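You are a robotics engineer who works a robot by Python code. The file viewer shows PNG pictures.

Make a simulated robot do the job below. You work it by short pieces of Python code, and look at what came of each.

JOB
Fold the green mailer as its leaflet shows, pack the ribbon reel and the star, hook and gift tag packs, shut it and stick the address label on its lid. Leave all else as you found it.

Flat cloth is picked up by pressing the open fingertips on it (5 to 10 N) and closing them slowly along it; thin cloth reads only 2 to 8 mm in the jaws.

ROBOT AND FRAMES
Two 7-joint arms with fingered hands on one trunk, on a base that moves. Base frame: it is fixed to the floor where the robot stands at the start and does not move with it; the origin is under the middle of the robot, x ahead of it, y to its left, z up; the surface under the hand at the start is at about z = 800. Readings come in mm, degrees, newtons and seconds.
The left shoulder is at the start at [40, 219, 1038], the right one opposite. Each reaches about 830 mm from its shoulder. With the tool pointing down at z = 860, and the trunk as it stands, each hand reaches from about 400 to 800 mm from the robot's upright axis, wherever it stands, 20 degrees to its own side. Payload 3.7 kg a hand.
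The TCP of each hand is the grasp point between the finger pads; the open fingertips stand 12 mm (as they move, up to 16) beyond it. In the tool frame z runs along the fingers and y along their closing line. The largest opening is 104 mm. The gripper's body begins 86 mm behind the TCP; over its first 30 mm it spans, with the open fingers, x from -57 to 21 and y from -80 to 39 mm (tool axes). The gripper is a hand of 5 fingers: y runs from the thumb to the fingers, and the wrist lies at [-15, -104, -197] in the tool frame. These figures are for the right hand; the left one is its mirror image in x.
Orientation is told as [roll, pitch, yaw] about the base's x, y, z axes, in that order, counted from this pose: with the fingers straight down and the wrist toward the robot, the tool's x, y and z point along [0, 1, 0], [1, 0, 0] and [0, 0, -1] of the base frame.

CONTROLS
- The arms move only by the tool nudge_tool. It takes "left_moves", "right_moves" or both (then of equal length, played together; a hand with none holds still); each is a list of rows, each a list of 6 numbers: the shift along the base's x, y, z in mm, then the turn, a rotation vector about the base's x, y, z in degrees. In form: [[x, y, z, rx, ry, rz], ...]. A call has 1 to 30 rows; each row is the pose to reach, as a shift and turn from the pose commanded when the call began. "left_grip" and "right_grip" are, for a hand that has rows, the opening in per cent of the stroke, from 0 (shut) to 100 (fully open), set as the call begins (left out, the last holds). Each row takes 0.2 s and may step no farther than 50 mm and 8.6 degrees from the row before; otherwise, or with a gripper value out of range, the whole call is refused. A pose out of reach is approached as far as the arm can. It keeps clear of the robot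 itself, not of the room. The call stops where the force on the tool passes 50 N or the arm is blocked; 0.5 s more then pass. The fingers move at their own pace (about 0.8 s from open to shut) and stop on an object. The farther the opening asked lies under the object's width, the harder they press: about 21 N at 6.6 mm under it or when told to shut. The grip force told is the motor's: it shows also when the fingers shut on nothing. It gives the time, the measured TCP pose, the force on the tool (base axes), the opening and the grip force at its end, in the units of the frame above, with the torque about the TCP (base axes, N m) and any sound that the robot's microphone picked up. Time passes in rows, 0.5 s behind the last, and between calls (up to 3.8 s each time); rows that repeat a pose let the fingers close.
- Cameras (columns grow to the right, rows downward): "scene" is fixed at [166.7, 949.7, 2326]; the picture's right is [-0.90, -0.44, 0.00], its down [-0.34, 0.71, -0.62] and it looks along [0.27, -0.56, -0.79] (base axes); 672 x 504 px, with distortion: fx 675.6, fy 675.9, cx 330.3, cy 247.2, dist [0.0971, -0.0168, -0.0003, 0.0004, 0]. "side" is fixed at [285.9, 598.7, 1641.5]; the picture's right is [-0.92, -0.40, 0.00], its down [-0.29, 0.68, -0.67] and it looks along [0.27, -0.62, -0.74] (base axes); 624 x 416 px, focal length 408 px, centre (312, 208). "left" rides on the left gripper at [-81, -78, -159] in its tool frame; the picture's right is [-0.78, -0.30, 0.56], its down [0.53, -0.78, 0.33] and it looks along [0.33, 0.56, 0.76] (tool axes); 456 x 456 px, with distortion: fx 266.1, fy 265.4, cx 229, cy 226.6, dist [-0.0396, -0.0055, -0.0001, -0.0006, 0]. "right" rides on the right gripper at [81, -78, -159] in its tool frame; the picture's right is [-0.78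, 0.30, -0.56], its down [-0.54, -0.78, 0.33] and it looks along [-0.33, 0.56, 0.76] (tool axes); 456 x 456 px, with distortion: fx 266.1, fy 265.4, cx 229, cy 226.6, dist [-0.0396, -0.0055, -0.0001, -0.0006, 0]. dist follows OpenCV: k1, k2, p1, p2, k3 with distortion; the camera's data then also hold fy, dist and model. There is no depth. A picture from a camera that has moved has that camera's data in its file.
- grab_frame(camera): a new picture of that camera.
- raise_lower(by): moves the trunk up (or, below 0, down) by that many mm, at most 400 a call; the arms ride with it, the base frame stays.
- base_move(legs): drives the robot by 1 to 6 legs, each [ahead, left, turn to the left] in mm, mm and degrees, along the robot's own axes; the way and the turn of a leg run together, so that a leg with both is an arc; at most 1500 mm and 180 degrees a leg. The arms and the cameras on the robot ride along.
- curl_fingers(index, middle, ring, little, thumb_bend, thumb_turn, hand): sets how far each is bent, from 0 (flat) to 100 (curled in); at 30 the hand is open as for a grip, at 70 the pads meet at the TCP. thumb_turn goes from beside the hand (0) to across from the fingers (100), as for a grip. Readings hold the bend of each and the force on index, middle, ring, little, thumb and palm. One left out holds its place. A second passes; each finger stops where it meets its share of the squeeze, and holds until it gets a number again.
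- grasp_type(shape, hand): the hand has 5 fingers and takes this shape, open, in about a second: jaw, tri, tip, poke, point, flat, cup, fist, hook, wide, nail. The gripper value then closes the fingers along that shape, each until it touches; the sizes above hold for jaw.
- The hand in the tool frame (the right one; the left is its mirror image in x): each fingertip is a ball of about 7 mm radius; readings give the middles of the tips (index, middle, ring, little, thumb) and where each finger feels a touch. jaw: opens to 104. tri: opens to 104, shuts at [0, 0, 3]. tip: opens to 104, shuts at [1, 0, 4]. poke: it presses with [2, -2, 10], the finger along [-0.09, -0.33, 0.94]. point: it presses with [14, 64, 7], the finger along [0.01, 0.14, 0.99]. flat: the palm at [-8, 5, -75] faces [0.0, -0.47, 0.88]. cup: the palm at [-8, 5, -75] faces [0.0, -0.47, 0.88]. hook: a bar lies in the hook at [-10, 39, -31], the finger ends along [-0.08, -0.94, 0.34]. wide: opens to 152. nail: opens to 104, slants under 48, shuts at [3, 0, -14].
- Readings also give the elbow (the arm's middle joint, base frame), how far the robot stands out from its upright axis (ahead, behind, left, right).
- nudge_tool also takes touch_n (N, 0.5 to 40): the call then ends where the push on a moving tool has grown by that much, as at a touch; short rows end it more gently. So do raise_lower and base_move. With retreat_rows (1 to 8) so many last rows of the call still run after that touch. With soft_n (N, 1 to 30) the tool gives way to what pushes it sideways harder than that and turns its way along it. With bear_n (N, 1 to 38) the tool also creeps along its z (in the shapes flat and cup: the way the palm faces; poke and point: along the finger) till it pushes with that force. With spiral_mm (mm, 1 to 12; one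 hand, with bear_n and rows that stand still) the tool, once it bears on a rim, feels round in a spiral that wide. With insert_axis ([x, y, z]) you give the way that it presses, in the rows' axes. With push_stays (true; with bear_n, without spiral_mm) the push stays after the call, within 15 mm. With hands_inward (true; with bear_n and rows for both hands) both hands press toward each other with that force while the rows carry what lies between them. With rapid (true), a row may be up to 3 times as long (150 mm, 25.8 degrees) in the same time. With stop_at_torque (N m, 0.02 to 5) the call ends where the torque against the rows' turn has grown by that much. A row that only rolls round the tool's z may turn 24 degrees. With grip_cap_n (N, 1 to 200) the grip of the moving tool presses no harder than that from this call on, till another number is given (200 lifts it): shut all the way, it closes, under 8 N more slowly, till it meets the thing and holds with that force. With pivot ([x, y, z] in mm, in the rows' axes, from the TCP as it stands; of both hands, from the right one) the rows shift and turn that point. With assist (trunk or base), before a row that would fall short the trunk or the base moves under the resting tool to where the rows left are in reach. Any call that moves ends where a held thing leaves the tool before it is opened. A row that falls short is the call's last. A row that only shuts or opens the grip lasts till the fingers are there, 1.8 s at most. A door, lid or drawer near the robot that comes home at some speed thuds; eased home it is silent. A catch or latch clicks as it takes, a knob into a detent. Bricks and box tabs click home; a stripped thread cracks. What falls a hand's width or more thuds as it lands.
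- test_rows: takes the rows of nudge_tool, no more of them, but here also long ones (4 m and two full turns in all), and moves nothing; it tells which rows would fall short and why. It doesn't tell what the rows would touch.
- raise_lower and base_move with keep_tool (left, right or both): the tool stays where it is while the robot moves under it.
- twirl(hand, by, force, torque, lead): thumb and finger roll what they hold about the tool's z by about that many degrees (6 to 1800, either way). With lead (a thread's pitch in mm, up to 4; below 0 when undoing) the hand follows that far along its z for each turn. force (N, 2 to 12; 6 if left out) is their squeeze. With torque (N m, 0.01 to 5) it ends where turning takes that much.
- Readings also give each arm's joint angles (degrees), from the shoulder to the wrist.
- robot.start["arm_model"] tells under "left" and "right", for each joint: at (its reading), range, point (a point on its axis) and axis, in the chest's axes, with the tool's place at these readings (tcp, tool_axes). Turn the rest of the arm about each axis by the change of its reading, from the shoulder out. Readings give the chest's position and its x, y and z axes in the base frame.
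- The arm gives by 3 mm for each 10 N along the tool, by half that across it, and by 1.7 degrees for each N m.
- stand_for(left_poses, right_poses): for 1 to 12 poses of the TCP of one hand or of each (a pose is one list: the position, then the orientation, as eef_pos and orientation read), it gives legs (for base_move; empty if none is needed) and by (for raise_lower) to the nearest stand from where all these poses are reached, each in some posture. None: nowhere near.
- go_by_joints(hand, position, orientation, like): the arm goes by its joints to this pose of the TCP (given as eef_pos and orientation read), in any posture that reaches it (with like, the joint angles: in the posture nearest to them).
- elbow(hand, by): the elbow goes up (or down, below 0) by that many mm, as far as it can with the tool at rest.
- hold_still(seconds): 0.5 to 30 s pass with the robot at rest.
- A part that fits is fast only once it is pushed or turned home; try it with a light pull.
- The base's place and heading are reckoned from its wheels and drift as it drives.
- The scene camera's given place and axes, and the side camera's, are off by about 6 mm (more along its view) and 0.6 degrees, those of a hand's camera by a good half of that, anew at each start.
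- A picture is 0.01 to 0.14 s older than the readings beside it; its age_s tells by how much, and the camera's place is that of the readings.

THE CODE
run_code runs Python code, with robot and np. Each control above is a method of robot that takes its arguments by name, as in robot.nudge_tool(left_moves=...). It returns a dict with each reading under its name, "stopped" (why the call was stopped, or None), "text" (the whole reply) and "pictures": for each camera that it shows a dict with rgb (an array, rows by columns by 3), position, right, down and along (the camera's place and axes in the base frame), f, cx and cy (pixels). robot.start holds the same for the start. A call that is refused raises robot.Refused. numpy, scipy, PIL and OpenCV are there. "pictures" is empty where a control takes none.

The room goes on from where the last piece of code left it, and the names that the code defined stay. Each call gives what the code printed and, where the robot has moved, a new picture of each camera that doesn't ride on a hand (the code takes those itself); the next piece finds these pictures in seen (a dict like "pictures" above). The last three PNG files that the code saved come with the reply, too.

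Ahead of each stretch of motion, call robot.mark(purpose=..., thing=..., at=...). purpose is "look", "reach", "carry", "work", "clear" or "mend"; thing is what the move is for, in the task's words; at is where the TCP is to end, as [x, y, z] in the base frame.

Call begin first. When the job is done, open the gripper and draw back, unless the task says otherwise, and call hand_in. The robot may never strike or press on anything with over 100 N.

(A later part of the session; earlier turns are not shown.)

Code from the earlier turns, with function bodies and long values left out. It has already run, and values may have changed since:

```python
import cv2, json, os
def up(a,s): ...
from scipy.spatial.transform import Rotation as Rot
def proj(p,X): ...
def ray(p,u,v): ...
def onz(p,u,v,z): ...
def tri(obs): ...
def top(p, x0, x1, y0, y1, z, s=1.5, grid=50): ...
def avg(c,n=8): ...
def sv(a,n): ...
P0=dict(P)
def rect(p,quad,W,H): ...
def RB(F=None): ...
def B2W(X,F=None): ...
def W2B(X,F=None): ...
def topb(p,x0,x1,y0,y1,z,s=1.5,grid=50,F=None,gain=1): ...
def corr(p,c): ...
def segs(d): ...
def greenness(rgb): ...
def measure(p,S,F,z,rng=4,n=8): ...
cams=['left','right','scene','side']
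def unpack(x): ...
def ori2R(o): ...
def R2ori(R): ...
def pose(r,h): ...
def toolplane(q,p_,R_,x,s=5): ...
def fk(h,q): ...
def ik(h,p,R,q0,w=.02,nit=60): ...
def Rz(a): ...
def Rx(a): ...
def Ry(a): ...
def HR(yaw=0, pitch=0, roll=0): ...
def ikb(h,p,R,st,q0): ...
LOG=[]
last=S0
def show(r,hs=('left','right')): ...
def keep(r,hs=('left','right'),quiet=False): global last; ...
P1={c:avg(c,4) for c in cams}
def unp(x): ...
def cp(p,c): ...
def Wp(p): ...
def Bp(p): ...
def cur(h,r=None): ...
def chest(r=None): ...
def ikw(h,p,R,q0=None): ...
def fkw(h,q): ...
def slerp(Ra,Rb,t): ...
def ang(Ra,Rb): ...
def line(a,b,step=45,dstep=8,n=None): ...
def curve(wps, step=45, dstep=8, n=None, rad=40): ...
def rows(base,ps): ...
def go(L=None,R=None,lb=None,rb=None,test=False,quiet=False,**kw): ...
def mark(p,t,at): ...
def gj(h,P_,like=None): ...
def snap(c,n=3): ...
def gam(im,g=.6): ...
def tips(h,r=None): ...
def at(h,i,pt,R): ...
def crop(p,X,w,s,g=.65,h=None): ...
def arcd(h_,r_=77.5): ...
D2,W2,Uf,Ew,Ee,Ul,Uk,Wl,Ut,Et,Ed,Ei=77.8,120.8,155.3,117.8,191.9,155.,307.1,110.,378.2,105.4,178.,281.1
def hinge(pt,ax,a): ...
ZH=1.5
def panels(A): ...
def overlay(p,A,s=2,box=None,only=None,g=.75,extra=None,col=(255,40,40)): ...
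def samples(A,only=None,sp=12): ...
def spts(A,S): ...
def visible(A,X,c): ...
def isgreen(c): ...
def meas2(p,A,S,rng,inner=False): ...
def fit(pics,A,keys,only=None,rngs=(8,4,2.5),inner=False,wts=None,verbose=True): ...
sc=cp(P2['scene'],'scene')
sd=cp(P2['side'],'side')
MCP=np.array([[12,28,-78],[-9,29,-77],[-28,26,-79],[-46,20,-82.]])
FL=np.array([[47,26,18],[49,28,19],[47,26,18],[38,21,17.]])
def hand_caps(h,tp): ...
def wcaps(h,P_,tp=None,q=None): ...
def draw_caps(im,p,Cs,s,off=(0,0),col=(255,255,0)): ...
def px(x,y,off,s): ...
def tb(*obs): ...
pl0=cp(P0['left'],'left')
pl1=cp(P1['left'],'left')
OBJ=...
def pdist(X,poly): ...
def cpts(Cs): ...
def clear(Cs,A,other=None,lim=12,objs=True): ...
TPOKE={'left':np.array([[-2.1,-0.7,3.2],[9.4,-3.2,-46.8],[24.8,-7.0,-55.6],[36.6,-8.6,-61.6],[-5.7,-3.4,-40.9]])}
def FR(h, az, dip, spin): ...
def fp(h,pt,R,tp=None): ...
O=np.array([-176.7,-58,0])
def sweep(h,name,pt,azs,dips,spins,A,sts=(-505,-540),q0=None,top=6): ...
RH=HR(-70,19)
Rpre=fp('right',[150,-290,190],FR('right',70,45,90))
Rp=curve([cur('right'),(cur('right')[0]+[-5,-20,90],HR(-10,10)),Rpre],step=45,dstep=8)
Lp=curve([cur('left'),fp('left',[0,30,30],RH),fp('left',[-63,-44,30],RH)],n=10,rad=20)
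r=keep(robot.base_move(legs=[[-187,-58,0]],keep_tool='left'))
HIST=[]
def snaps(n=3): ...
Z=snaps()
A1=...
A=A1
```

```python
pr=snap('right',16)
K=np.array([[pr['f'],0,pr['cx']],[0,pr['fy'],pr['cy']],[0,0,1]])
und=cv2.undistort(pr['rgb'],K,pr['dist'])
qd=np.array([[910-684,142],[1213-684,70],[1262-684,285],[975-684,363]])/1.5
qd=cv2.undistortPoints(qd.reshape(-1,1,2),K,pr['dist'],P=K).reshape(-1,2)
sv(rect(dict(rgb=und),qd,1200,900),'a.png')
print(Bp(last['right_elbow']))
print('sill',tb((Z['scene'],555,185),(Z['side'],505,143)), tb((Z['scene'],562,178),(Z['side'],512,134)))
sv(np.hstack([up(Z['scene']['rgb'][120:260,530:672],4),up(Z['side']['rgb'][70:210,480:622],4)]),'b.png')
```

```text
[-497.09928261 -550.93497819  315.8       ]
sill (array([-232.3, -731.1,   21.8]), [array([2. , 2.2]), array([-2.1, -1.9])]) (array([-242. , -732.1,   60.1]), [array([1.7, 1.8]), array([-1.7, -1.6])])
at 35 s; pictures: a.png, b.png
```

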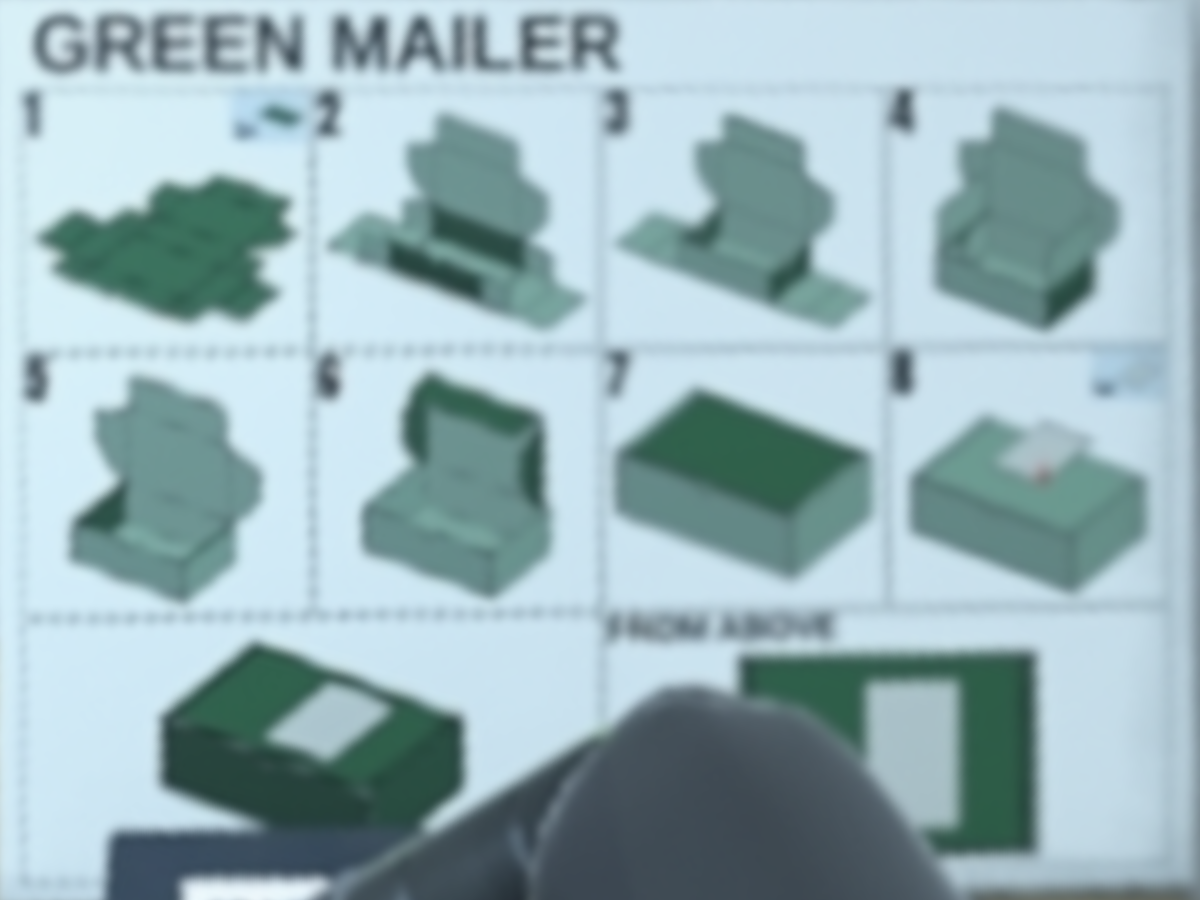

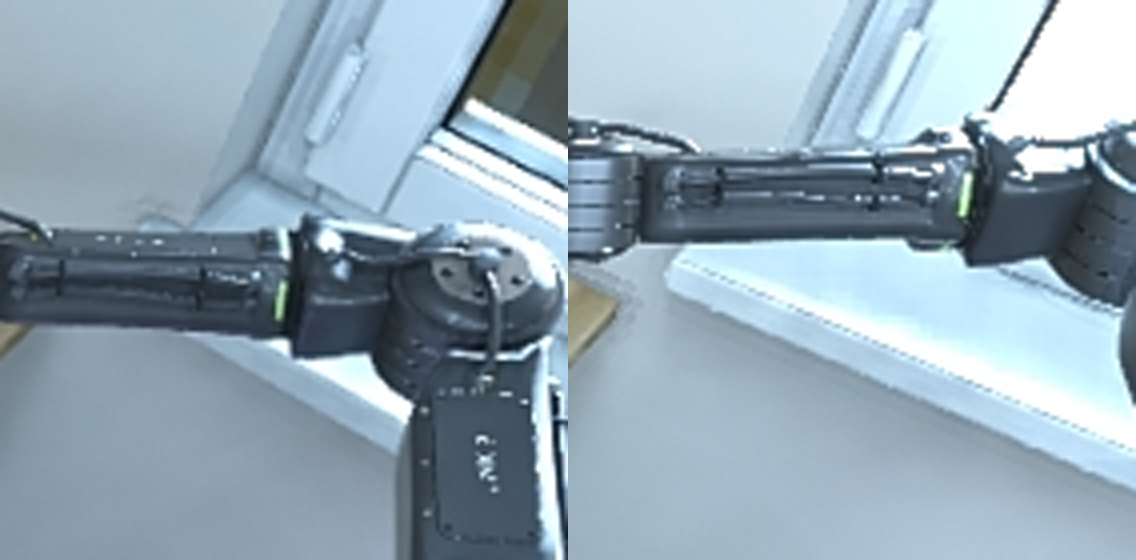

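```python
p,R=cur('left')
mark('work','green mailer: draw it to the table edge',p+[-125,-58,-13])
r=go(L=[(p+[0,0,-6],R),(p+[0,0,-11],R)]+[(p+[0,0,-11],R)]*2,bear_n=6,quiet=True)
print(r['left_ft_force'],tips('left')[0])
p,R=cur('left')
path=curve([(p,R),(p+[-12,-60,0],R),(p+[-120,-60,0],R)],step=16,rad=22)
r=go(L=path,bear_n=6)
print(tips('left')[0],r['left_fingertips'][0])
Z=snaps()
dt=tips('left')[0]-np.array([-65.9,-45.8,0])
A1=dict(A,du=A['du']+dt[0],dv=A['dv']+dt[1],yaw=2)
A=fit([Z[c] for c in('scene','side')],A1,['du','dv','yaw'],rngs=(20,12,6,3))
sv(overlay(Z['side'],A,3,(150,120,450,416)),'a.png')
```

```text
[-1.1, 1.2, 8.0] [-64.93376262 -46.20513069   9.86897112]
t 38.6 stopped: None
 l: p [-181.1 -103.4   11.3] ypr [-70.   18.9  -0.1] F [ 3.4 -1.2  8.4] T [-0.1  -0.05  0.03] poke w 0.0 ff [8.7, 0.0, 0.0, 0.0, 0.1, 0.0] q [47, 21, -51, 91, 70, -54, -25]
 r: p [ -38.3 -349.8  188.3] ypr [-33.5  13.5  51.8] F [-0.8  0.6 -0.2] T [-0.01 -0.   -0.01] poke w 0.0 ff [0.0, 0.0, 0.1, 0.1, 0.0, 0.0] q [101, 63, -108, 96, 33, -25, 121]
  | left joints allow a turn about the tool's z of: [140.0, -120.0]
[-179.7725148  -108.97280522    9.22828372] [-0.6, 4.7, 3.8]
fit {'du': (-110.3, 0.4), 'dv': (-87.2, 0.4), 'yaw': (-0.3, 0.1)} n [90, 90] med 0.74
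at 39 s; pictures: scene, side, a.png
```

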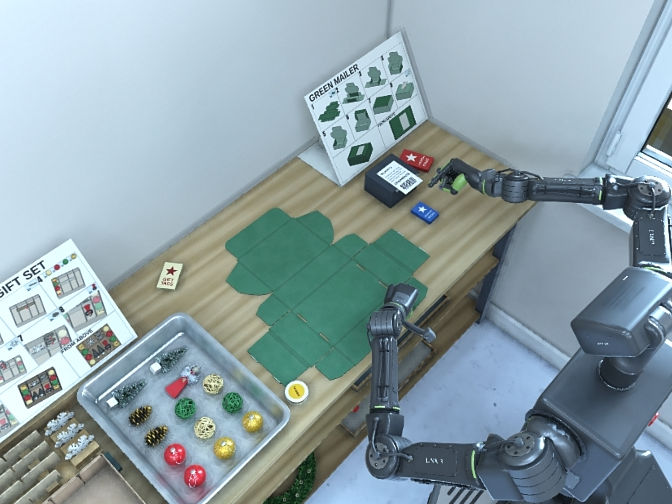

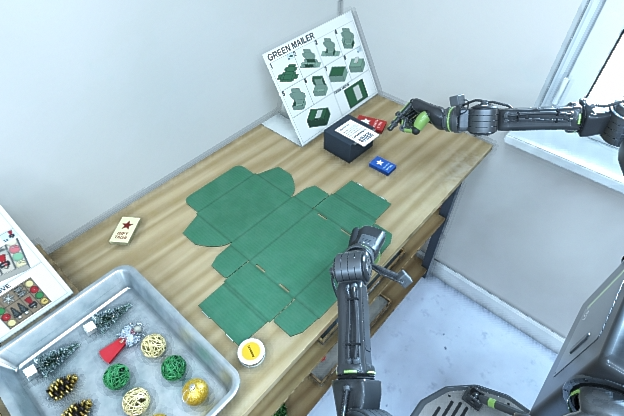

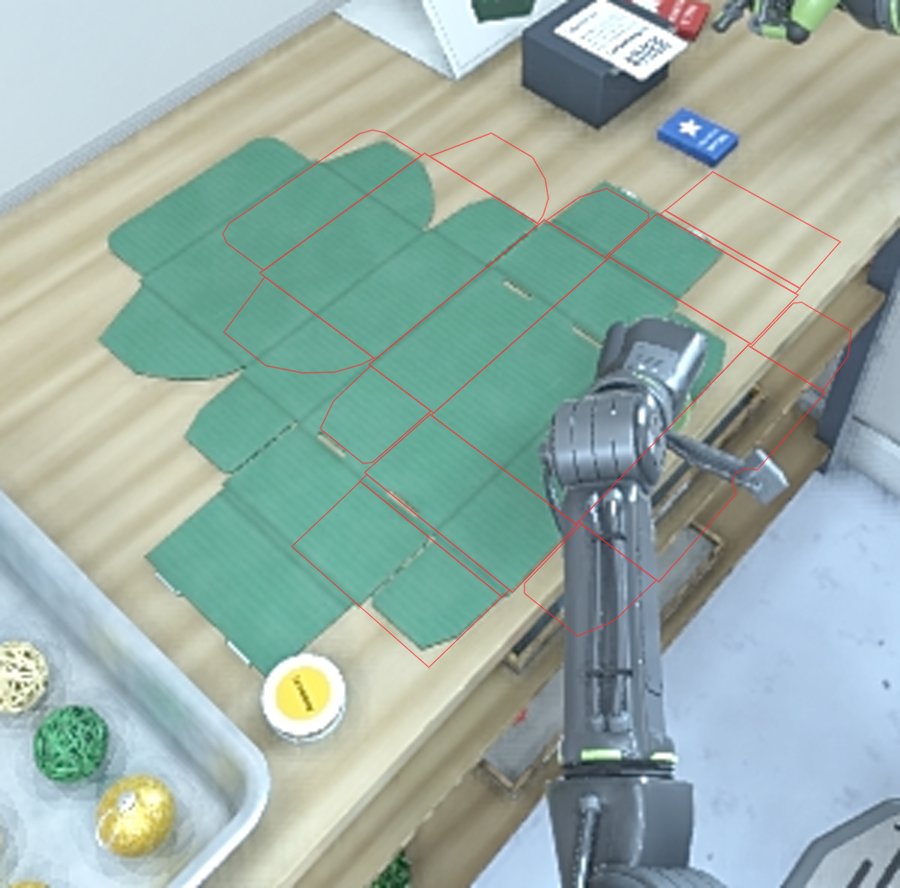

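```python
A=fit([Z[c] for c in('scene','side')],dict(du=-22,dv=-25,yaw=2),['du','dv','yaw'],rngs=(24,16,10,6,3))
fit([Z['left']],A,['du','dv','yaw']);fit([Z['right']],A,['du','dv','yaw'])
sv(topb(Z['scene'],-260,400,-400,360,800,1.6),'a.png')
sv(overlay(Z['side'],A,3,(150,120,450,416)),'b.png')
print(panels(A)['iL'].round(1))
```

```text
fit {'du': (-34.3, 0.2), 'dv': (-5.1, 0.2), 'yaw': (-0.8, 0.0)} n [147, 148] med 0.01
fit {'du': (-37.6, 0.6), 'dv': (-5.4, 0.9), 'yaw': (-0.9, 0.3)} n [28] med 0.04
fit {'du': (-36.5, 0.8), 'dv': (-6.9, 0.7), 'yaw': (-1.1, 0.2)} n [65] med 0.09
[[-106.9  201.3    1.5]
 [-103.1  277.     1.5]
 [  42.3  275.     1.5]
 [  44.1  199.2    1.5]]
at 39 s; pictures: a.png, b.png
```

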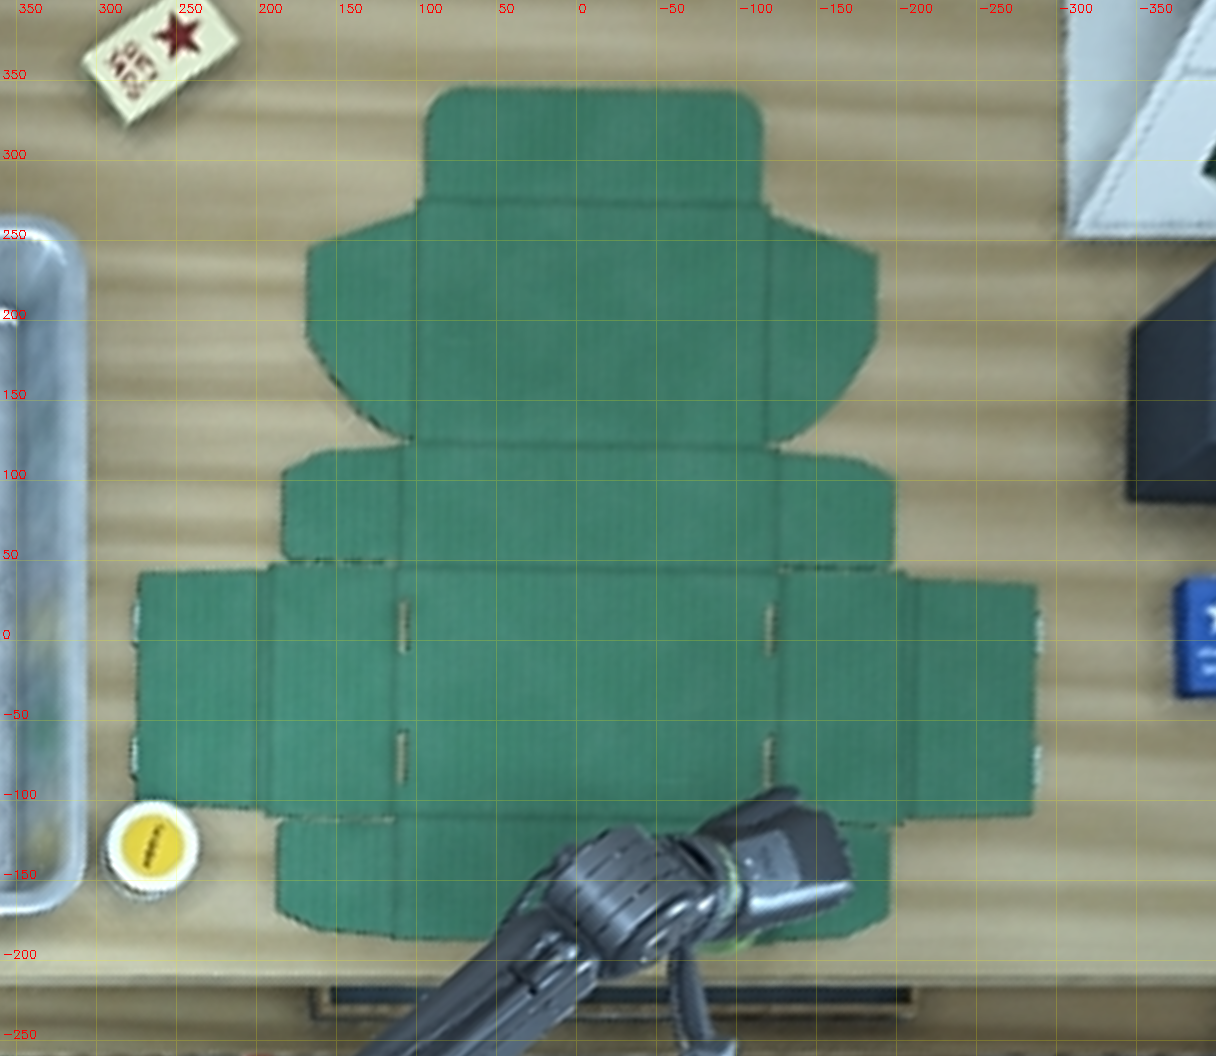

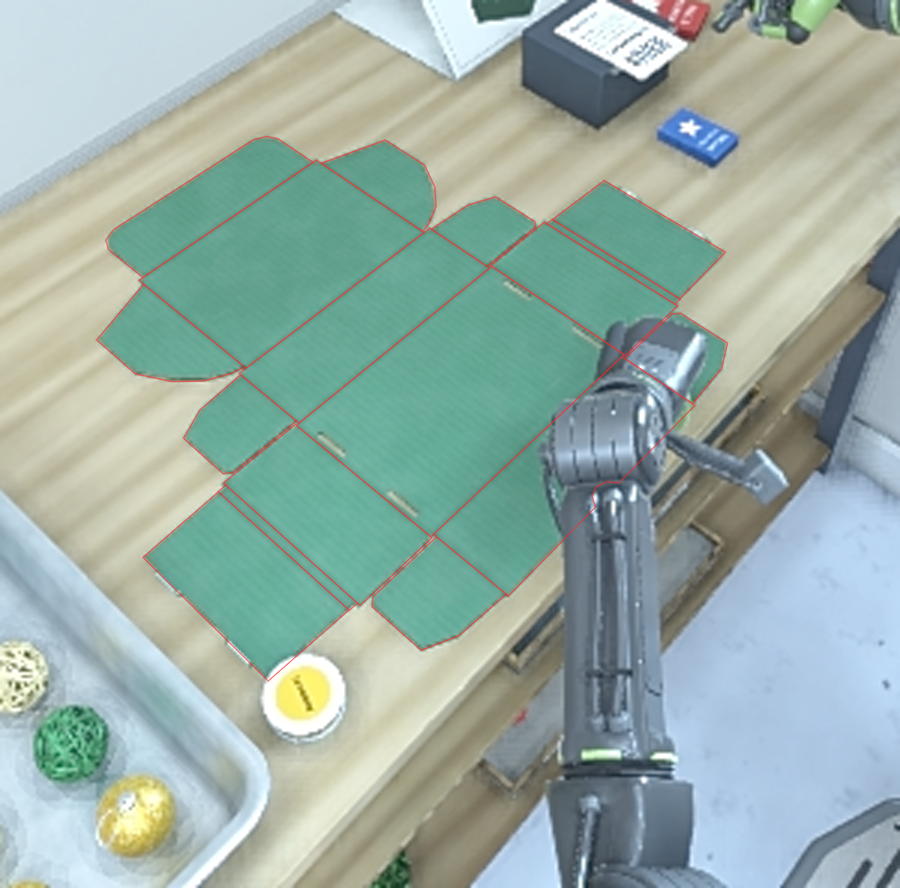

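```python
A=dict(du=-37.,dv=-6.,yaw=-.9)
def BX(p,A_=None):
    A_=A_ or A; return Rz(A_.get('yaw',0))@Ry(A_.get('tv',0))@np.array(p,float)+[A_['du'],A_['dv'],A_.get('dz',0)]
RL,RR=HR(-15,19),HR(15,19)
def chk(h,path,A,other=None,every=3,lim=10,tp=None):
    q=last[h+'_joint angles']
    for i,P_ in enumerate(path):
        q,e,m,pts=ikw(h,*P_,q)
        if i%every==0 or i==len(path)-1:
            Ai=A(i) if callable(A) else A
            o=None if other is None else wcaps('left' if h=='right' else 'right',other[min(i,len(other)-1)])
            print(h[0],i,P_[0].round(),'e%.0f m%.0f'%(e,m),q.round().astype(int).tolist(),clear(wcaps(h,P_,tp=tp,q=q),Ai,o,lim=lim))
Lp=curve([cur('left'),(cur('left')[0]+[10,15,45],cur('left')[1]),fp('left',BX([85,195,60]),RL),fp('left',BX([91,203,16]),RL)],step=42)
Rp=curve([cur('right'),fp('right',BX([85,-215,70]),RR),fp('right',BX([91,-203,16]),RR)],n=len(Lp))
print(len(Lp),go(Lp,Rp,test=True)[:200]);chk('left',Lp,A,Rp);chk('right',Rp,A,Lp)
```

```text
11 every row is in reach
left fingertips at the last pose, as now bent (base frame): [[713.0, 198.0, 811.0], [699.0, 220.0, 857.0], [702.0, 236.0, 863.0], [707.0, 248.0, 869.0], [692.0, 206.0, 851.0]]
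ri
l 0 [-171.  -89.   46.] e0 m47 [53, 24, -53, 91, 75, -54, -22] {}
l 3 [-99.   2.  59.] e0 m55 [55, 32, -51, 87, 71, -51, -14] {}
l 6 [-25.  95.  61.] e0 m56 [58, 33, -48, 76, 64, -47, -7] {}
l 9 [ 49. 186.  55.] e0 m52 [63, 29, -46, 55, 56, -43, -3] {}
l 10 [ 57. 198.  19.] e0 m45 [62, 27, -45, 47, 58, -38, -9] {}
r 0 [ -30. -337.  177.] e0 m51 [71, 59, -68, 93, 43, -34, 90] {}
r 3 [  -4. -299.  141.] e0 m60 [63, 46, -55, 84, 46, -41, 58] {}
r 6 [  21. -260.  106.] e0 m59 [65, 36, -55, 73, 47, -43, 36] {}
r 9 [  47. -220.   52.] e0 m47 [66, 24, -57, 58, 46, -42, 17] {}
r 10 [  51. -213.   19.] e0 m44 [64, 21, -57, 53, 44, -38, 16] {}
at 39 s; pictures: scene, side
```

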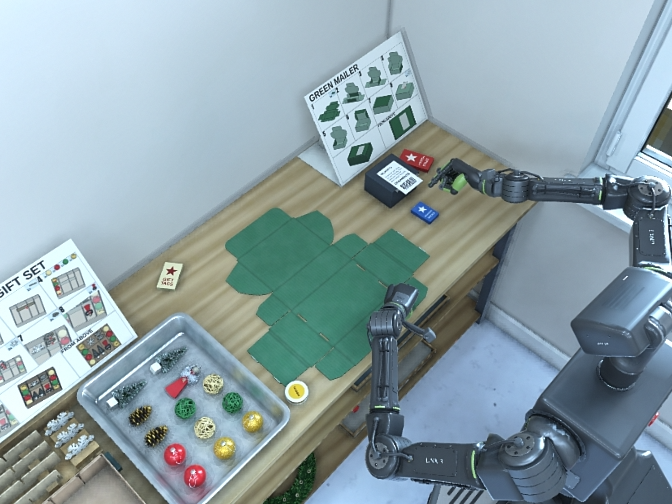

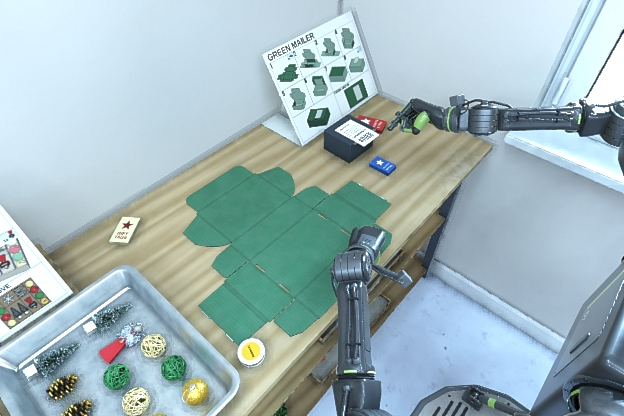

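```python
mark('reach','green mailer: back edges of its side flaps',Lp[-1][0])
r=go(Lp,Rp)
print(tips('left')[0],tips('right')[0],r['left_fingertips'][0],r['right_fingertips'][0])
Z=snaps()
for c in('left','right'): fit([Z[c]],A,['du','dv','yaw'])
fit([Z['scene'],Z['side']],A,['du','dv','yaw'])
sv(np.hstack([overlay(Z[c],A,1.6,extra=[tips(c)[0],tips(c)[0]*[1,1,0]]) for c in('left','right')]),'a.png')
```

```text
t 42.2 stopped: None
 l: p [ 57.  197.9  13.4] ypr [-15.3  18.5   0. ] F [-0.7 -0.2 -0.6] T [-0.02 -0.02  0.01] poke w 0.0 ff [0.1, 0.0, 0.0, 0.0, 0.0, 0.1] q [59, 25, -39, 48, 54, -40, -10]
 r: p [  50.5 -214.9   19.2] ypr [15.1 19.4 -0.2] F [-0.3 -0.4  0.5] T [-0.01  0.01  0.02] poke w 0.0 ff [0.1, 0.1, 0.1, 0.0, 0.1, 0.0] q [93, 22, -126, 56, 59, -13, 60]
  | left joints allow a turn about the tool's z of: [20.0, -80.0]
  | right joints allow a turn about the tool's z of: [80.0, 0.0]
[ 57.44239691 196.0495662   10.33363384] [  52.32652507 -212.27570174   17.08353629] [-1.7, -0.1, 3.2] [2.1, 1.6, 2.8]
fit {'du': (-35.8, 1.1), 'dv': (-2.8, 1.0), 'yaw': (-1.8, 0.2)} n [53] med 0.25
fit {'du': (-37.5, 1.0), 'dv': (-3.9, 0.9), 'yaw': (-1.6, 0.2)} n [61] med 0.27
fit {'du': (-36.3, 0.2), 'dv': (-2.9, 0.2), 'yaw': (-1.6, 0.1)} n [129, 136] med 0.24
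at 42 s; pictures: scene, side, a.png
```

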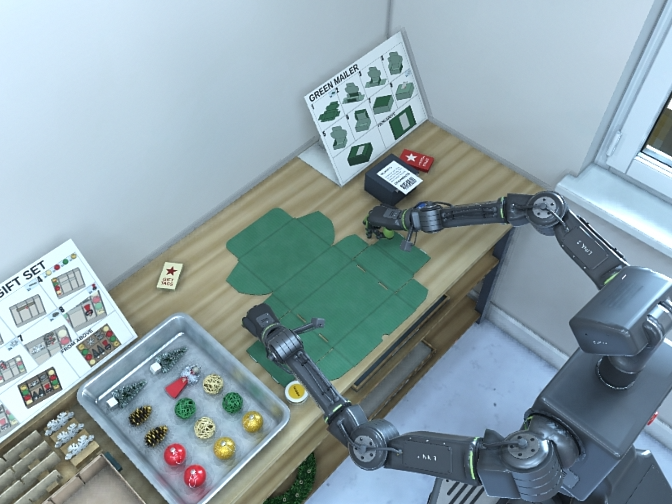

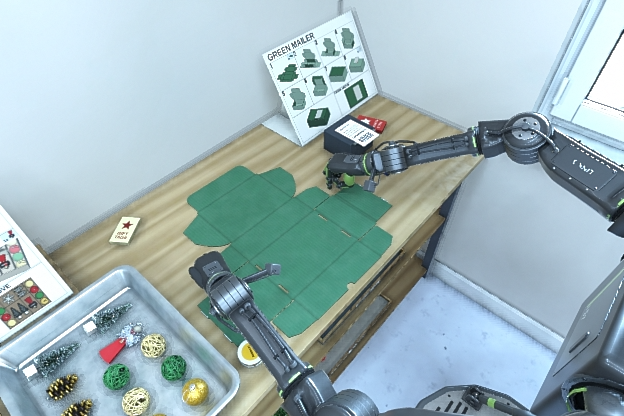

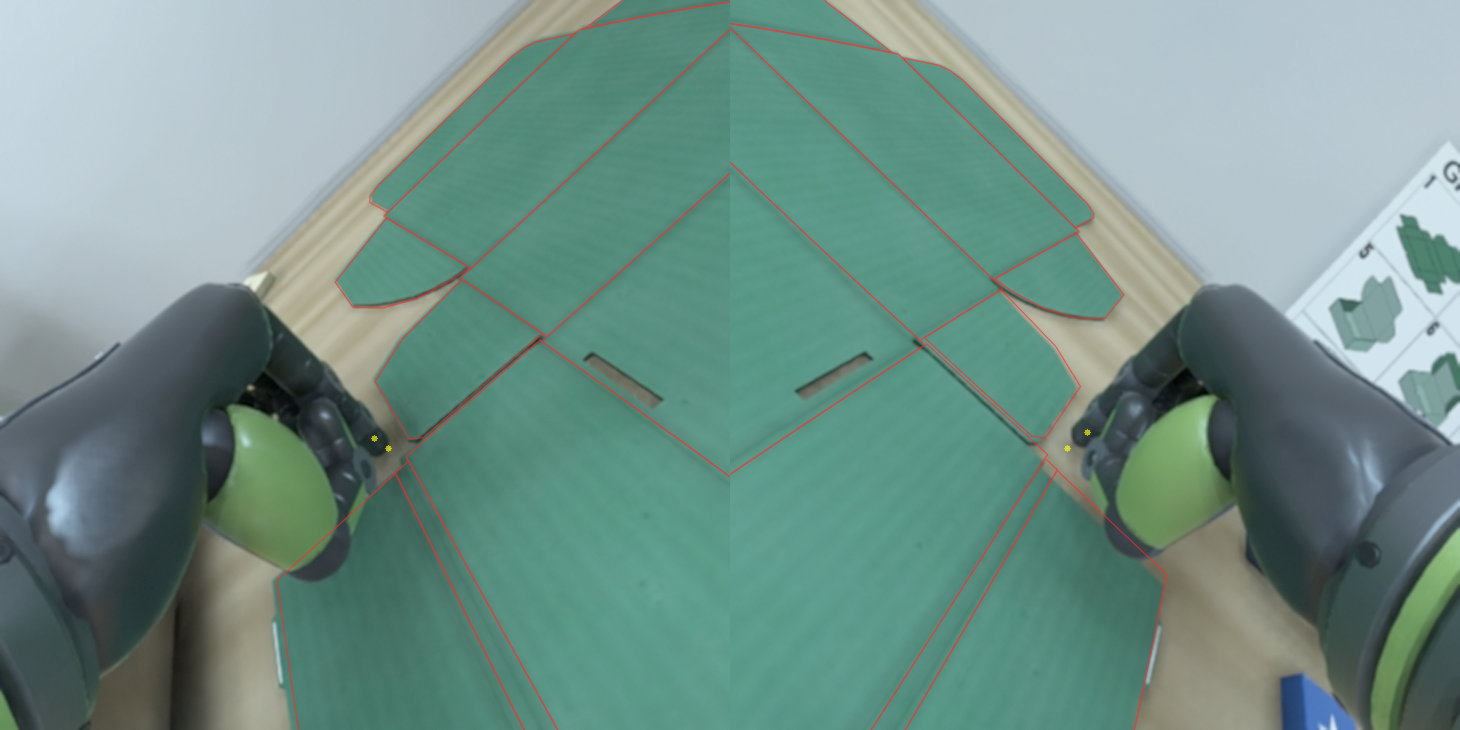

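```python
A=dict(du=-36.5,dv=-3.,yaw=-1.7)
def tp0(h): return np.array(last[h+'_fingertips'][0])
def fpath(h,wps,**kw):
    tp=tp0(h); return curve([cur(h)]+[fp(h,p,R,tp) for p,R in wps],**kw)
mark('work','green mailer: draw it to the table edge',[-93,139,10])
Lp=fpath('left',[([57.4,196,7.5],RL)],n=3);Rp=fpath('right',[([48,-210,8],RR)],n=3)
r=go(Lp+Lp[-1:],Rp+Rp[-1:],bear_n=2.5)
print(tips('left')[0],tips('right')[0])
zl,zr=tips('left')[0][2],tips('right')[0][2]
Lp=fpath('left',[([51,146,zl],RL),([20,138,zl],RL)],step=14,rad=12);Rp=fpath('right',[([38,-257,zr],RR),([15,-263,zr],RR)],n=len(Lp),rad=12)
r=go(Lp,Rp,bear_n=2.5)
print(tips('left')[0],tips('right')[0])
Z=snaps()
A=fit([Z['scene'],Z['side']],dict(du=-65,dv=-58,yaw=-.5),['du','dv','yaw'],rngs=(24,16,10,6,3))
sv(overlay(Z['side'],A,3,(150,120,450,416)),'a.png')
```

```text
t 43.5 stopped: None
 l: p [ 54.7 197.5   9.3] ypr [-14.7  19.   -0.5] F [-1.1 -0.2  3.1] T [-0.02 -0.01  0.02] poke w 0.0 ff [3.4, 0.1, 0.0, 0.0, 0.0, 0.0] q [59, 25, -38, 48, 54, -39, -10]
 r: p [  46.1 -212.3    9.6] ypr [15.1 18.5  0.1] F [ 1.1 -0.5  2.9] T [ 0.04 -0.02 -0.01] poke w 0.0 ff [3.1, 0.0, 0.1, 0.0, 0.1, 0.0] q [92, 21, -125, 56, 58, -14, 61]
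  | left joints allow a turn about the tool's z of: [20.0, -80.0]
  | right joints allow a turn about the tool's z of: [80.0, 0.0]
[ 55.19619387 195.59550089   6.25592582] [  46.27360589 -209.72852577    6.72727523]
t 45.2 stopped: None
 l: p [ 21.2 139.4   9.8] ypr [-15.4  19.1   0.3] F [1.6 0.3 3.4] T [ 0.   -0.01  0.01] poke w 0.0 ff [3.4, 0.0, 0.0, 0.0, 0.0, 0.1] q [52, 26, -39, 66, 39, -44, 8]
 r: p [  12.7 -267.1    8.8] ypr [14.3 19.1  0.4] F [-1.7  0.6  2.3] T [ 0.01 -0.01 -0.02] poke w 0.0 ff [2.2, 0.0, 0.0, 0.0, 0.1, 0.1] q [90, 35, -118, 68, 46, -16, 64]
  | left joints allow a turn about the tool's z of: [50.0, -100.0]
  | right joints allow a turn about the tool's z of: [110.0, -60.0]
[ 21.28774784 137.90025785   6.79465637] [  12.95161989 -264.52594396    5.9483332 ]
fit {'du': (-63.5, 0.2), 'dv': (-56.7, 0.2), 'yaw': (-0.4, 0.1)} n [107, 110] med 0.01
at 45 s; pictures: scene, side, a.png
```

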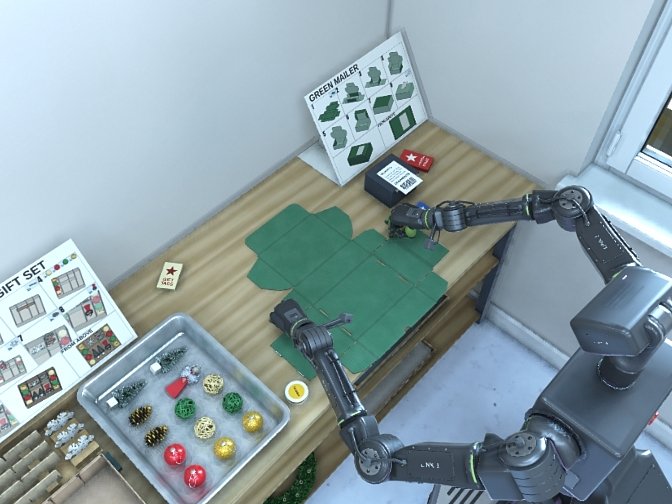

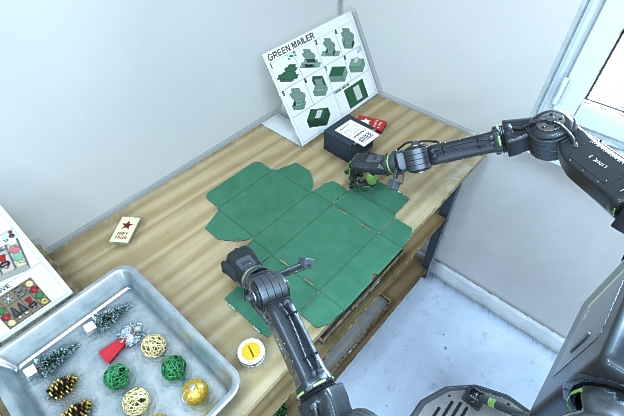

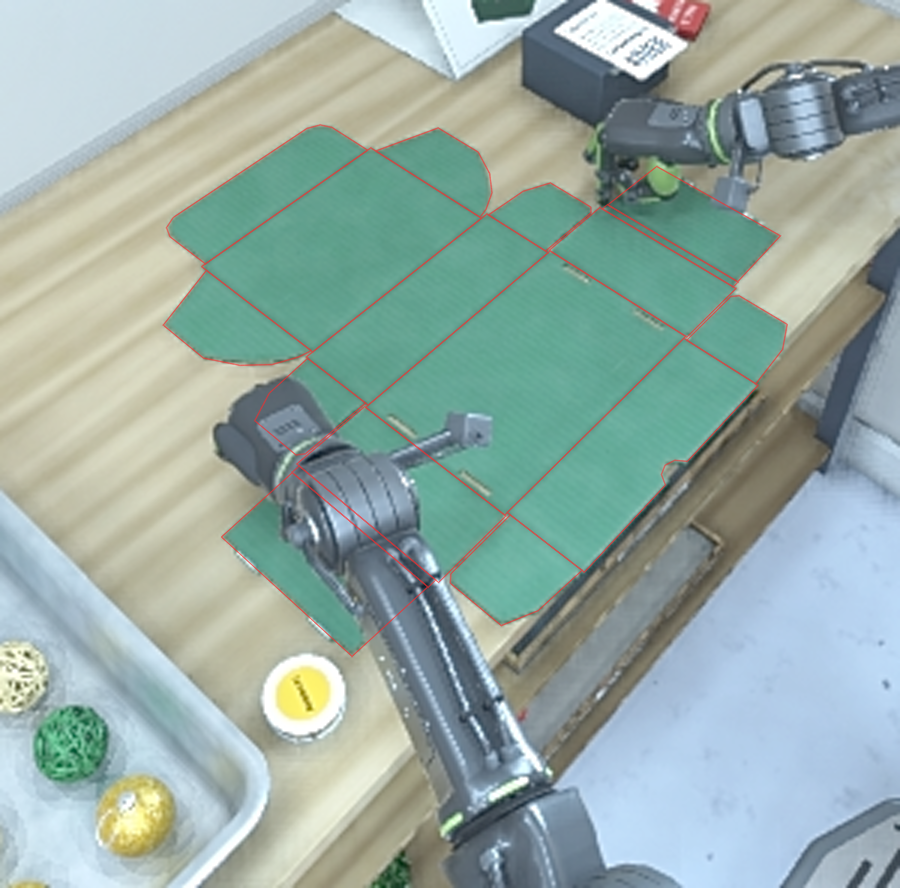

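```python
pL,RL_=cur('left');pR,RR_=cur('right')
Lp=line((pL,RL_),(pL+[-114.5,0,0],RL_),n=7);Rp=line((pR,RR_),(pR+[-112,0,0],RR_),n=7)
r=go(Lp,Rp,bear_n=2.5)
print(tips('left')[0],tips('right')[0])
Z=snaps()
A=fit([Z['scene'],Z['side']],dict(du=-176,dv=-57,yaw=0),['du','dv','yaw','f'],rngs=(16,10,6,3))
for c in('left','right'): fit([Z[c]],A,['du','dv','yaw'])
sv(overlay(Z['side'],A,3,(170,120,470,416)),'a.png')
```

```text
t 47.1 stopped: None
 l: p [-93.3 139.3   8.6] ypr [-15.4  19.    0.3] F [-0.5  0.3  3.2] T [-0.01 -0.03  0.01] poke w 0.0 ff [3.7, 0.1, 0.1, 0.0, 0.0, 0.0] q [35, 38, -35, 100, 30, -54, 24]
 r: p [ -99.6 -266.4    7.8] ypr [14.5 19.3  0.2] F [1.  0.1 3.6] T [ 0.05 -0.03  0.01] poke w 0.0 ff [4.0, 0.0, 0.0, 0.0, 0.1, 0.0] q [82, 53, -104, 101, 23, -34, 74]
  | left joints allow a turn about the tool's z of: [180.0, -200.0]
  | right joints allow a turn about the tool's z of: [150.0, -40.0]
[-93.01827061 137.08925472   5.94218781] [ -99.27104896 -263.10221985    5.36112016]
fit {'du': (-177.0, 0.2), 'dv': (-58.1, 0.3), 'yaw': (0.1, 0.1), 'f': (-1.5, 1.4)} n [90, 116] med 0.24
fit {'du': (-177.9, 1.0), 'dv': (-57.0, 0.7), 'yaw': (-0.2, 0.2)} n [56] med 0.25
fit {'du': (-176.8, 1.0), 'dv': (-59.0, 0.6), 'yaw': (0.3, 0.2)} n [59] med 0.27
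at 47 s; pictures: scene, side, a.png
```

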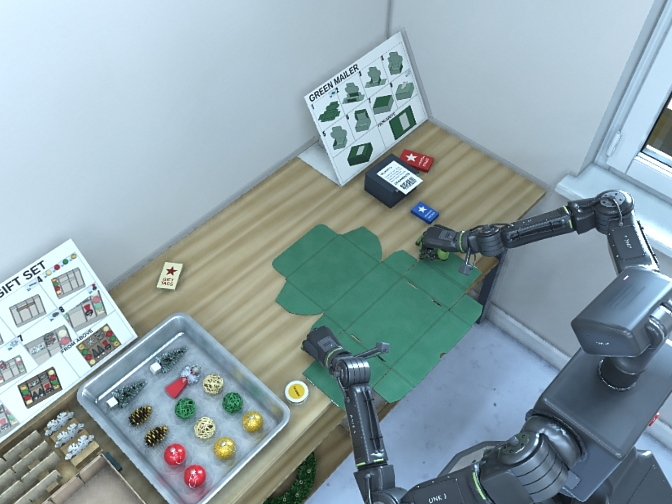

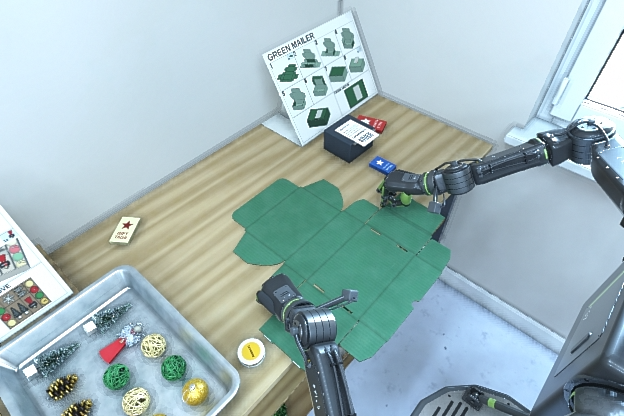

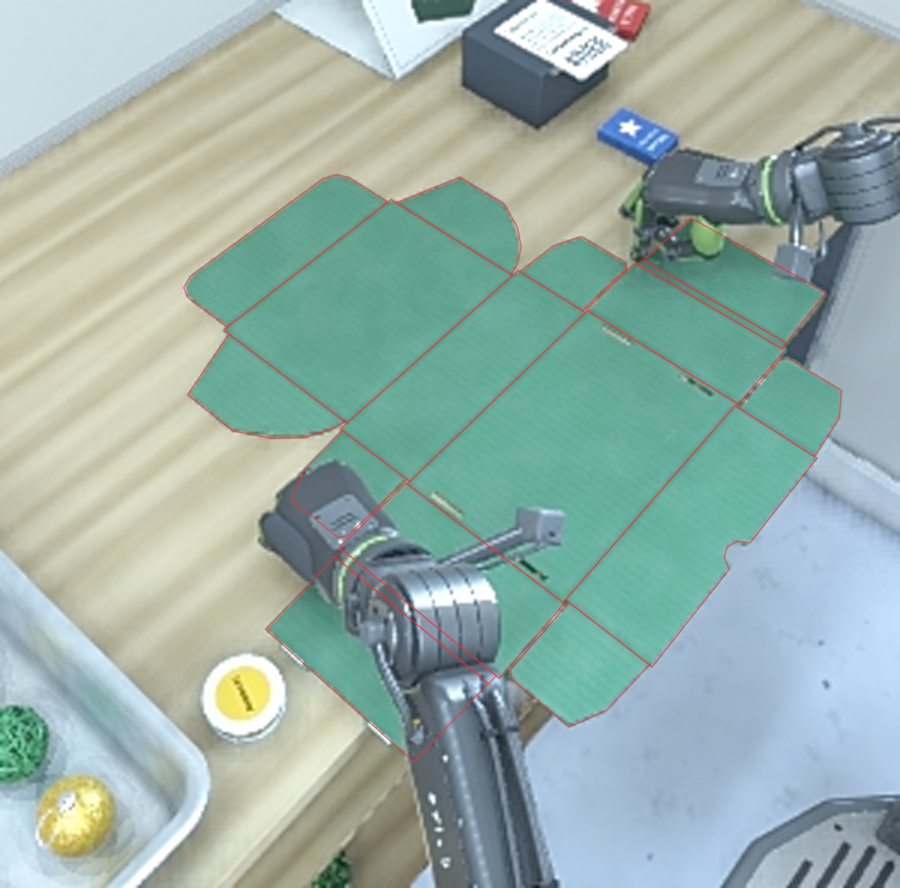

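```python
A=dict(du=-177.,dv=-58.,yaw=0.)
OBJ['disp']=([85,-463,0],[193,-344,76]);OBJ['hook']=([-38,-425,0],[38,-370,15])
RL=HR(-25,19)
Lp=fpath('left',[(BX([80,190,35]),HR(-15,19)),(BX([-60,20,45]),RL),(BX([-68,5,13]),RL)],step=40,rad=25)
RB_=FR('right',80,32,115)
Rp=fpath('right',[(BX([85,-215,45]),HR(15,19)),(BX([200,-235,70]),RB_)],n=len(Lp),rad=25)
print(len(Lp),max(ang(a[1],b[1]) for a,b in zip(Rp,Rp[1:])),go(Lp,Rp,test=True)[:200]);chk('left',Lp,A,Rp);chk('right',Rp,A,Lp)
def seesaw(phi,**k):
    piv=np.array([-32.5,0,0]);d=piv-Ry(-phi)@piv
    return dict(A,tv=-phi,du=A['du']+d[0],dz=d[2],**k)
As=seesaw(14)
for sp in(90,115,140):
  for dip in(15,30):
    P_=fp('right',BX([215,-152,-10],As),FR('right',80,dip,sp));q,e,m,pts=ikw('right',*P_)
    print(sp,dip,P_[0].round(),round(e),round(m),q.round(),clear(wcaps('right',P_,q=q),As))
```

```text
7 11.794673616052393 every row is in reach
left fingertips at the last pose, as now bent (base frame): [[345.0, 57.0, 810.0], [339.0, 78.0, 856.0], [345.0, 94.0, 863.0], [351.0, 105.0, 868.0], [330.0, 66.0, 851.0]]
right 
l 0 [-107.  123.   38.] e0 m39 [39, 40, -39, 105, 30, -58, 29] {}
l 3 [-182.   31.   44.] e0 m24 [44, 40, -55, 120, 22, -66, 47] {}
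l 6 [-245.  -51.   16.] e0 m19 [43, 31, -67, 125, 9, -73, 55] {'i3-base': 3.3, 'i3-f': 6.9}
r 0 [ -82. -278.   47.] e0 m46 [66, 54, -75, 98, 39, -40, 53] {}
r 3 [ -31. -287.   59.] e0 m59 [52, 44, -50, 85, 44, -43, 65] {}
r 6 [  20. -296.   69.] e0 m55 [48, 32, -31, 72, 41, -47, 81] {}
90 15 [  32. -213.   49.] 0 54 [ 52.  31. -63.  57.  48.   9.  93.] {'wrist-iR': -18.9, 'cuff-iR': -13.6, 't2-dR': -5.2, 'i2-dR': -4.9, 'fore-iR': -4.8, 't3-dR': -3.4, 'i3-dR': -1.5}
90 30 [  32. -214.   50.] 0 55 [ 53.  32. -58.  64.  42.  -7.  85.] {'i2-dR': -8.5, 'i3-dR': -5.3, 't2-dR': -4.5, 't3-dR': -2.7, 'm2-dR': 4.8, 'i1-dR': 5.0, 'm3-dR': 6.0}
115 15 [  31. -213.   49.] 0 50 [ 48.  27. -42.  67.  45. -30.  96.] {'i2-dR': -1.7, 't2-dR': 0.4, 'i3-dR': 1.3, 't3-dR': 2.2, 'm2-dR': 6.3, 'i1-dR': 7.3, 'm3-dR': 7.3}
115 30 [  31. -213.   50.] 0 50 [ 53.  27. -46.  70.  34. -41.  99.] {'i2-dR': -7.8, 'i3-dR': -2.9, 'm2-dR': 2.5, 'm3-dR': 3.5, 't2-dR': 3.5, 'i1-dR': 4.8, 't3-dR': 5.3}
140 15 [  30. -213.   50.] 0 51 [ 63.  28. -57.  61.  59. -50. 112.] {'i2-dR': 1.1, 'm2-dR': 2.5, 'i3-dR': 3.3, 'm3-dR': 3.5, 't2-dR': 7.1, 't3-dR': 8.1, 'i1-dR': 9.2}
140 30 [  30. -213.   51.] 0 47 [ 67.  24. -58.  61.  46. -62. 113.] {'i2-dR': -5.7, 'i3-dR': -1.0, 'm2-dR': 1.2, 'm3-dR': 2.2, 'i1-dR': 5.3, 't2-dR': 9.3, 't3-dR': 11.1}
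at 47 s; pictures: scene, side
```

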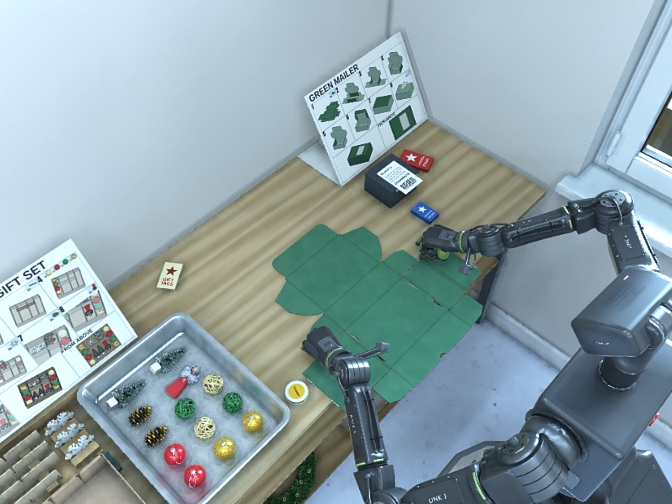

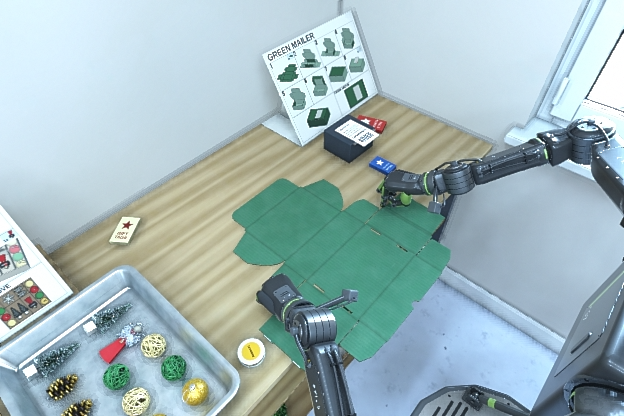

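```python
TROD={'right':TPOKE['right'].copy()};TROD['right'][0]=[18,105,-37]
def FD(h,az,dip,spin,tp):
    m=MCP[0]*[1 if h=='right' else -1,1,1];f=tp-m;f/=np.linalg.norm(f)
    y=np.array([0,f[2],-f[1]]);y-=f*(y@f);y/=np.linalg.norm(y);T=np.stack([np.cross(y,f),y,f],1)
    F_=Rz(az)@Ry(dip)@np.array([1.,0,0]);Y=Rz(az)@Ry(dip)@np.array([0,0,1.]);Y=Rot.from_rotvec(F_*np.radians(spin)).as_matrix()@Y
    return np.stack([np.cross(Y,F_),Y,F_],1)@T.T
def backpt(b,rad,v,off=8.7):
    a=np.radians(b); return np.array([D2+rad*np.cos(a)+off*np.sin(a),v,ZH+rad*np.sin(a)-off*np.cos(a)])
Lhold=wcaps('left',fp('left',BX([10,5,9]),HR(-25,19)))
tpR=TROD['right']
for az in(55,70,85):
  for sp in(0,45,90):
    P_=fp('right',BX([225,-132,-22],As),FD('right',az,14,sp,tpR[0]),tpR[0]);q,e,m,pts=ikw('right',*P_,[60,40,-60,80,70,-50,20])
    print(az,sp,round(e),round(m),q.round(),pts[5].round(),clear(wcaps('right',P_,tp=tpR,q=q),As,lim=15))
for b in(40,80,120):
  for az,sp in((70,45),(90,45),(90,90),(100,70)):
    P_=fp('right',BX(backpt(b,140,-128)),FD('right',az,14,sp,tpR[0]),tpR[0]);q,e,m,pts=ikw('right',*P_,[60,40,-60,80,70,-50,20])
    print('b',b,az,sp,round(e),round(m),q.round(),clear(wcaps('right',P_,tp=tpR,q=q),dict(A,b=b),Lhold,lim=12))
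```

```text
55 0 0 26 [ 65.  20. -36.  28.  86. -60. -68.] [ -82. -398.  146.] {'t2-table': -9.0, 't3-table': -7.2, 'i1-dR': -6.5, 'i2-dR': -4.6, 'm2-table': 0.5, 'm3-table': 1.5, 'm1-table': 6.0}
55 45 19 1 [ 73.  13. -33.   3.  94. -78. -47.] [ -80. -410.  127.] {'l1-table': -7.9, 'l2-table': -7.4, 'r1-table': -6.4, 'r2-table': -5.9, 'i1-dR': -5.1, 'l3-table': -5.0, 'i2-dR': -3.1}
55 90 26 1 [ 70.  14. -24.   3. 102. -89. -10.] [ -91. -418.   99.] {'m2-ebR': -8.3, 'm3-ebR': -7.3, 'palm-table': -3.3, 'i1-dR': -2.7, 'i2-dR': -0.6, 'r2-ebR': 0.2, 'r3-ebR': 0.9}
70 0 58 24 [ 67.  20. -44.  26.  98. -69. -81.] [ -79. -399.  151.] {'t2-table': -9.0, 't3-table': -7.2, 'i1-dR': -4.0, 'i2-dR': -2.3, 'm2-table': 0.5, 'm3-table': 1.5, 'm1-table': 6.0}
70 45 71 2 [ 74.  15. -46.   4. 104. -89. -53.] [ -76. -417.  147.] {'l1-table': -7.9, 'l2-table': -7.4, 'r1-table': -6.4, 'r2-table': -5.9, 'l3-table': -5.0, 'i1-dR': -2.6, 'r3-table': -2.2}
70 90 83 1 [  73.   15.  -38.    3.  111. -102.  -12.] [ -85. -433.  129.] {'palm-table': -3.3, 'i1-dR': -0.3, 'l1-table': 0.9, 'm2-ebR': 1.0, 'l2-table': 1.4, 'i2-dR': 1.8, 'm3-ebR': 2.0}
85 0 110 24 [ 69.  21. -49.  26. 102. -78. -90.] [ -75. -397.  166.] {'t2-table': -9.0, 't3-table': -7.2, 'palm-disp': -2.6, 'i1-dR': -1.2, 'cuff-disp': -1.2, 'i2-dR': 0.2, 'm2-table': 0.5}
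85 45 118 3 [ 77.  15. -51.   5. 105. -97. -60.] [ -70. -416.  172.] {'l1-table': -7.9, 'l2-table': -7.4, 'r1-table': -6.4, 'r2-table': -5.9, 'l3-table': -5.0, 'wrist-disp': -4.6, 'cuff-disp': -3.5}
85 90 141 1 [  77.   16.  -43.    3.  109. -114.  -15.] [ -78. -442.  168.] {'wrist-disp': -32.8, 'cuff-disp': -14.8, 'palm-table': -3.3, 'l1-table': 0.9, 'l2-table': 1.4, 'i1-dR': 2.2, 'i2-dR': 4.4}
b 40 70 45 37 1 [ 78.  15. -43.   3. 100. -93. -51.] {'i2-dR': -9.1, 'i3-dR': -6.6, 'i1-dR': -1.3, 'i3-l': 11.8}
b 40 90 45 108 1 [  81.   14.  -51.    3.  101. -106.  -61.] {'i1-dR': -9.5, 'i2-dR': -8.5, 'i3-dR': -2.9, 'i3-l': 11.8}
b 40 90 90 103 1 [  80.   16.  -45.    3.  110. -114.  -14.] {'i1-dR': -8.5, 'i2-dR': -6.0, 'i3-dR': -1.2, 'wrist-disp': 8.0, 'i3-l': 11.8}
b 40 100 70 130 1 [  83.   15.  -52.    3.  104. -114.  -41.] {'i1-dR': -4.1, 'i2-dR': -2.5, 'i3-dR': -0.0, 'cuff-disp': 7.8, 'i3-l': 11.8}
b 80 70 45 0 26 [ 64.  34. -43.  52. 110. -89. -25.] {'i2-dR': -8.7, 'i1-dR': -4.9, 'i3-dR': -4.5, 'i3-l': 11.8}
b 80 90 45 41 7 [  76.   24.  -46.   26.  105. -108.  -47.] {'i1-dR': -1.6, 'i2-dR': -0.2, 'i3-dR': 0.5, 'i3-l': 11.8}
b 80 90 90 19 1 [  79.   18.  -43.    7.  111. -114.  -12.] {'i1-dR': -0.4, 'i3-dR': 0.5, 'i2-dR': 1.2, 'i3-l': 11.8}
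b 80 100 70 44 1 [  83.   16.  -55.    5.  110. -114.  -38.] {'i3-dR': 0.5, 'i2-dR': 3.7, 'i1-dR': 7.3, 'i3-l': 11.8}
b 120 70 45 0 35 [ 46.  49. -37.  85. 113. -80. -14.] {'i1-dR': -7.1, 'i2-dR': -4.1, 'i3-dR': -0.0, 'i3-l': 11.8}
b 120 90 45 0 16 [ 66.  39. -56.  54. 121. -99. -39.] {'i3-dR': 0.5, 'i2-dR': 3.9, 'i1-dR': 7.5, 'i3-l': 11.8}
b 120 90 90 0 4 [  62.   36.  -50.   49.  132. -111.    3.] {'i3-dR': 0.5, 'i2-dR': 3.7, 'i1-dR': 7.2, 'i3-l': 11.8}
b 120 100 70 34 1 [  77.   22.  -69.   17.  126. -114.  -38.] {'i3-dR': 0.5, 'i2-dR': 6.5, 'i3-l': 11.8}
at 47 s; pictures: none, as the robot has not moved
```

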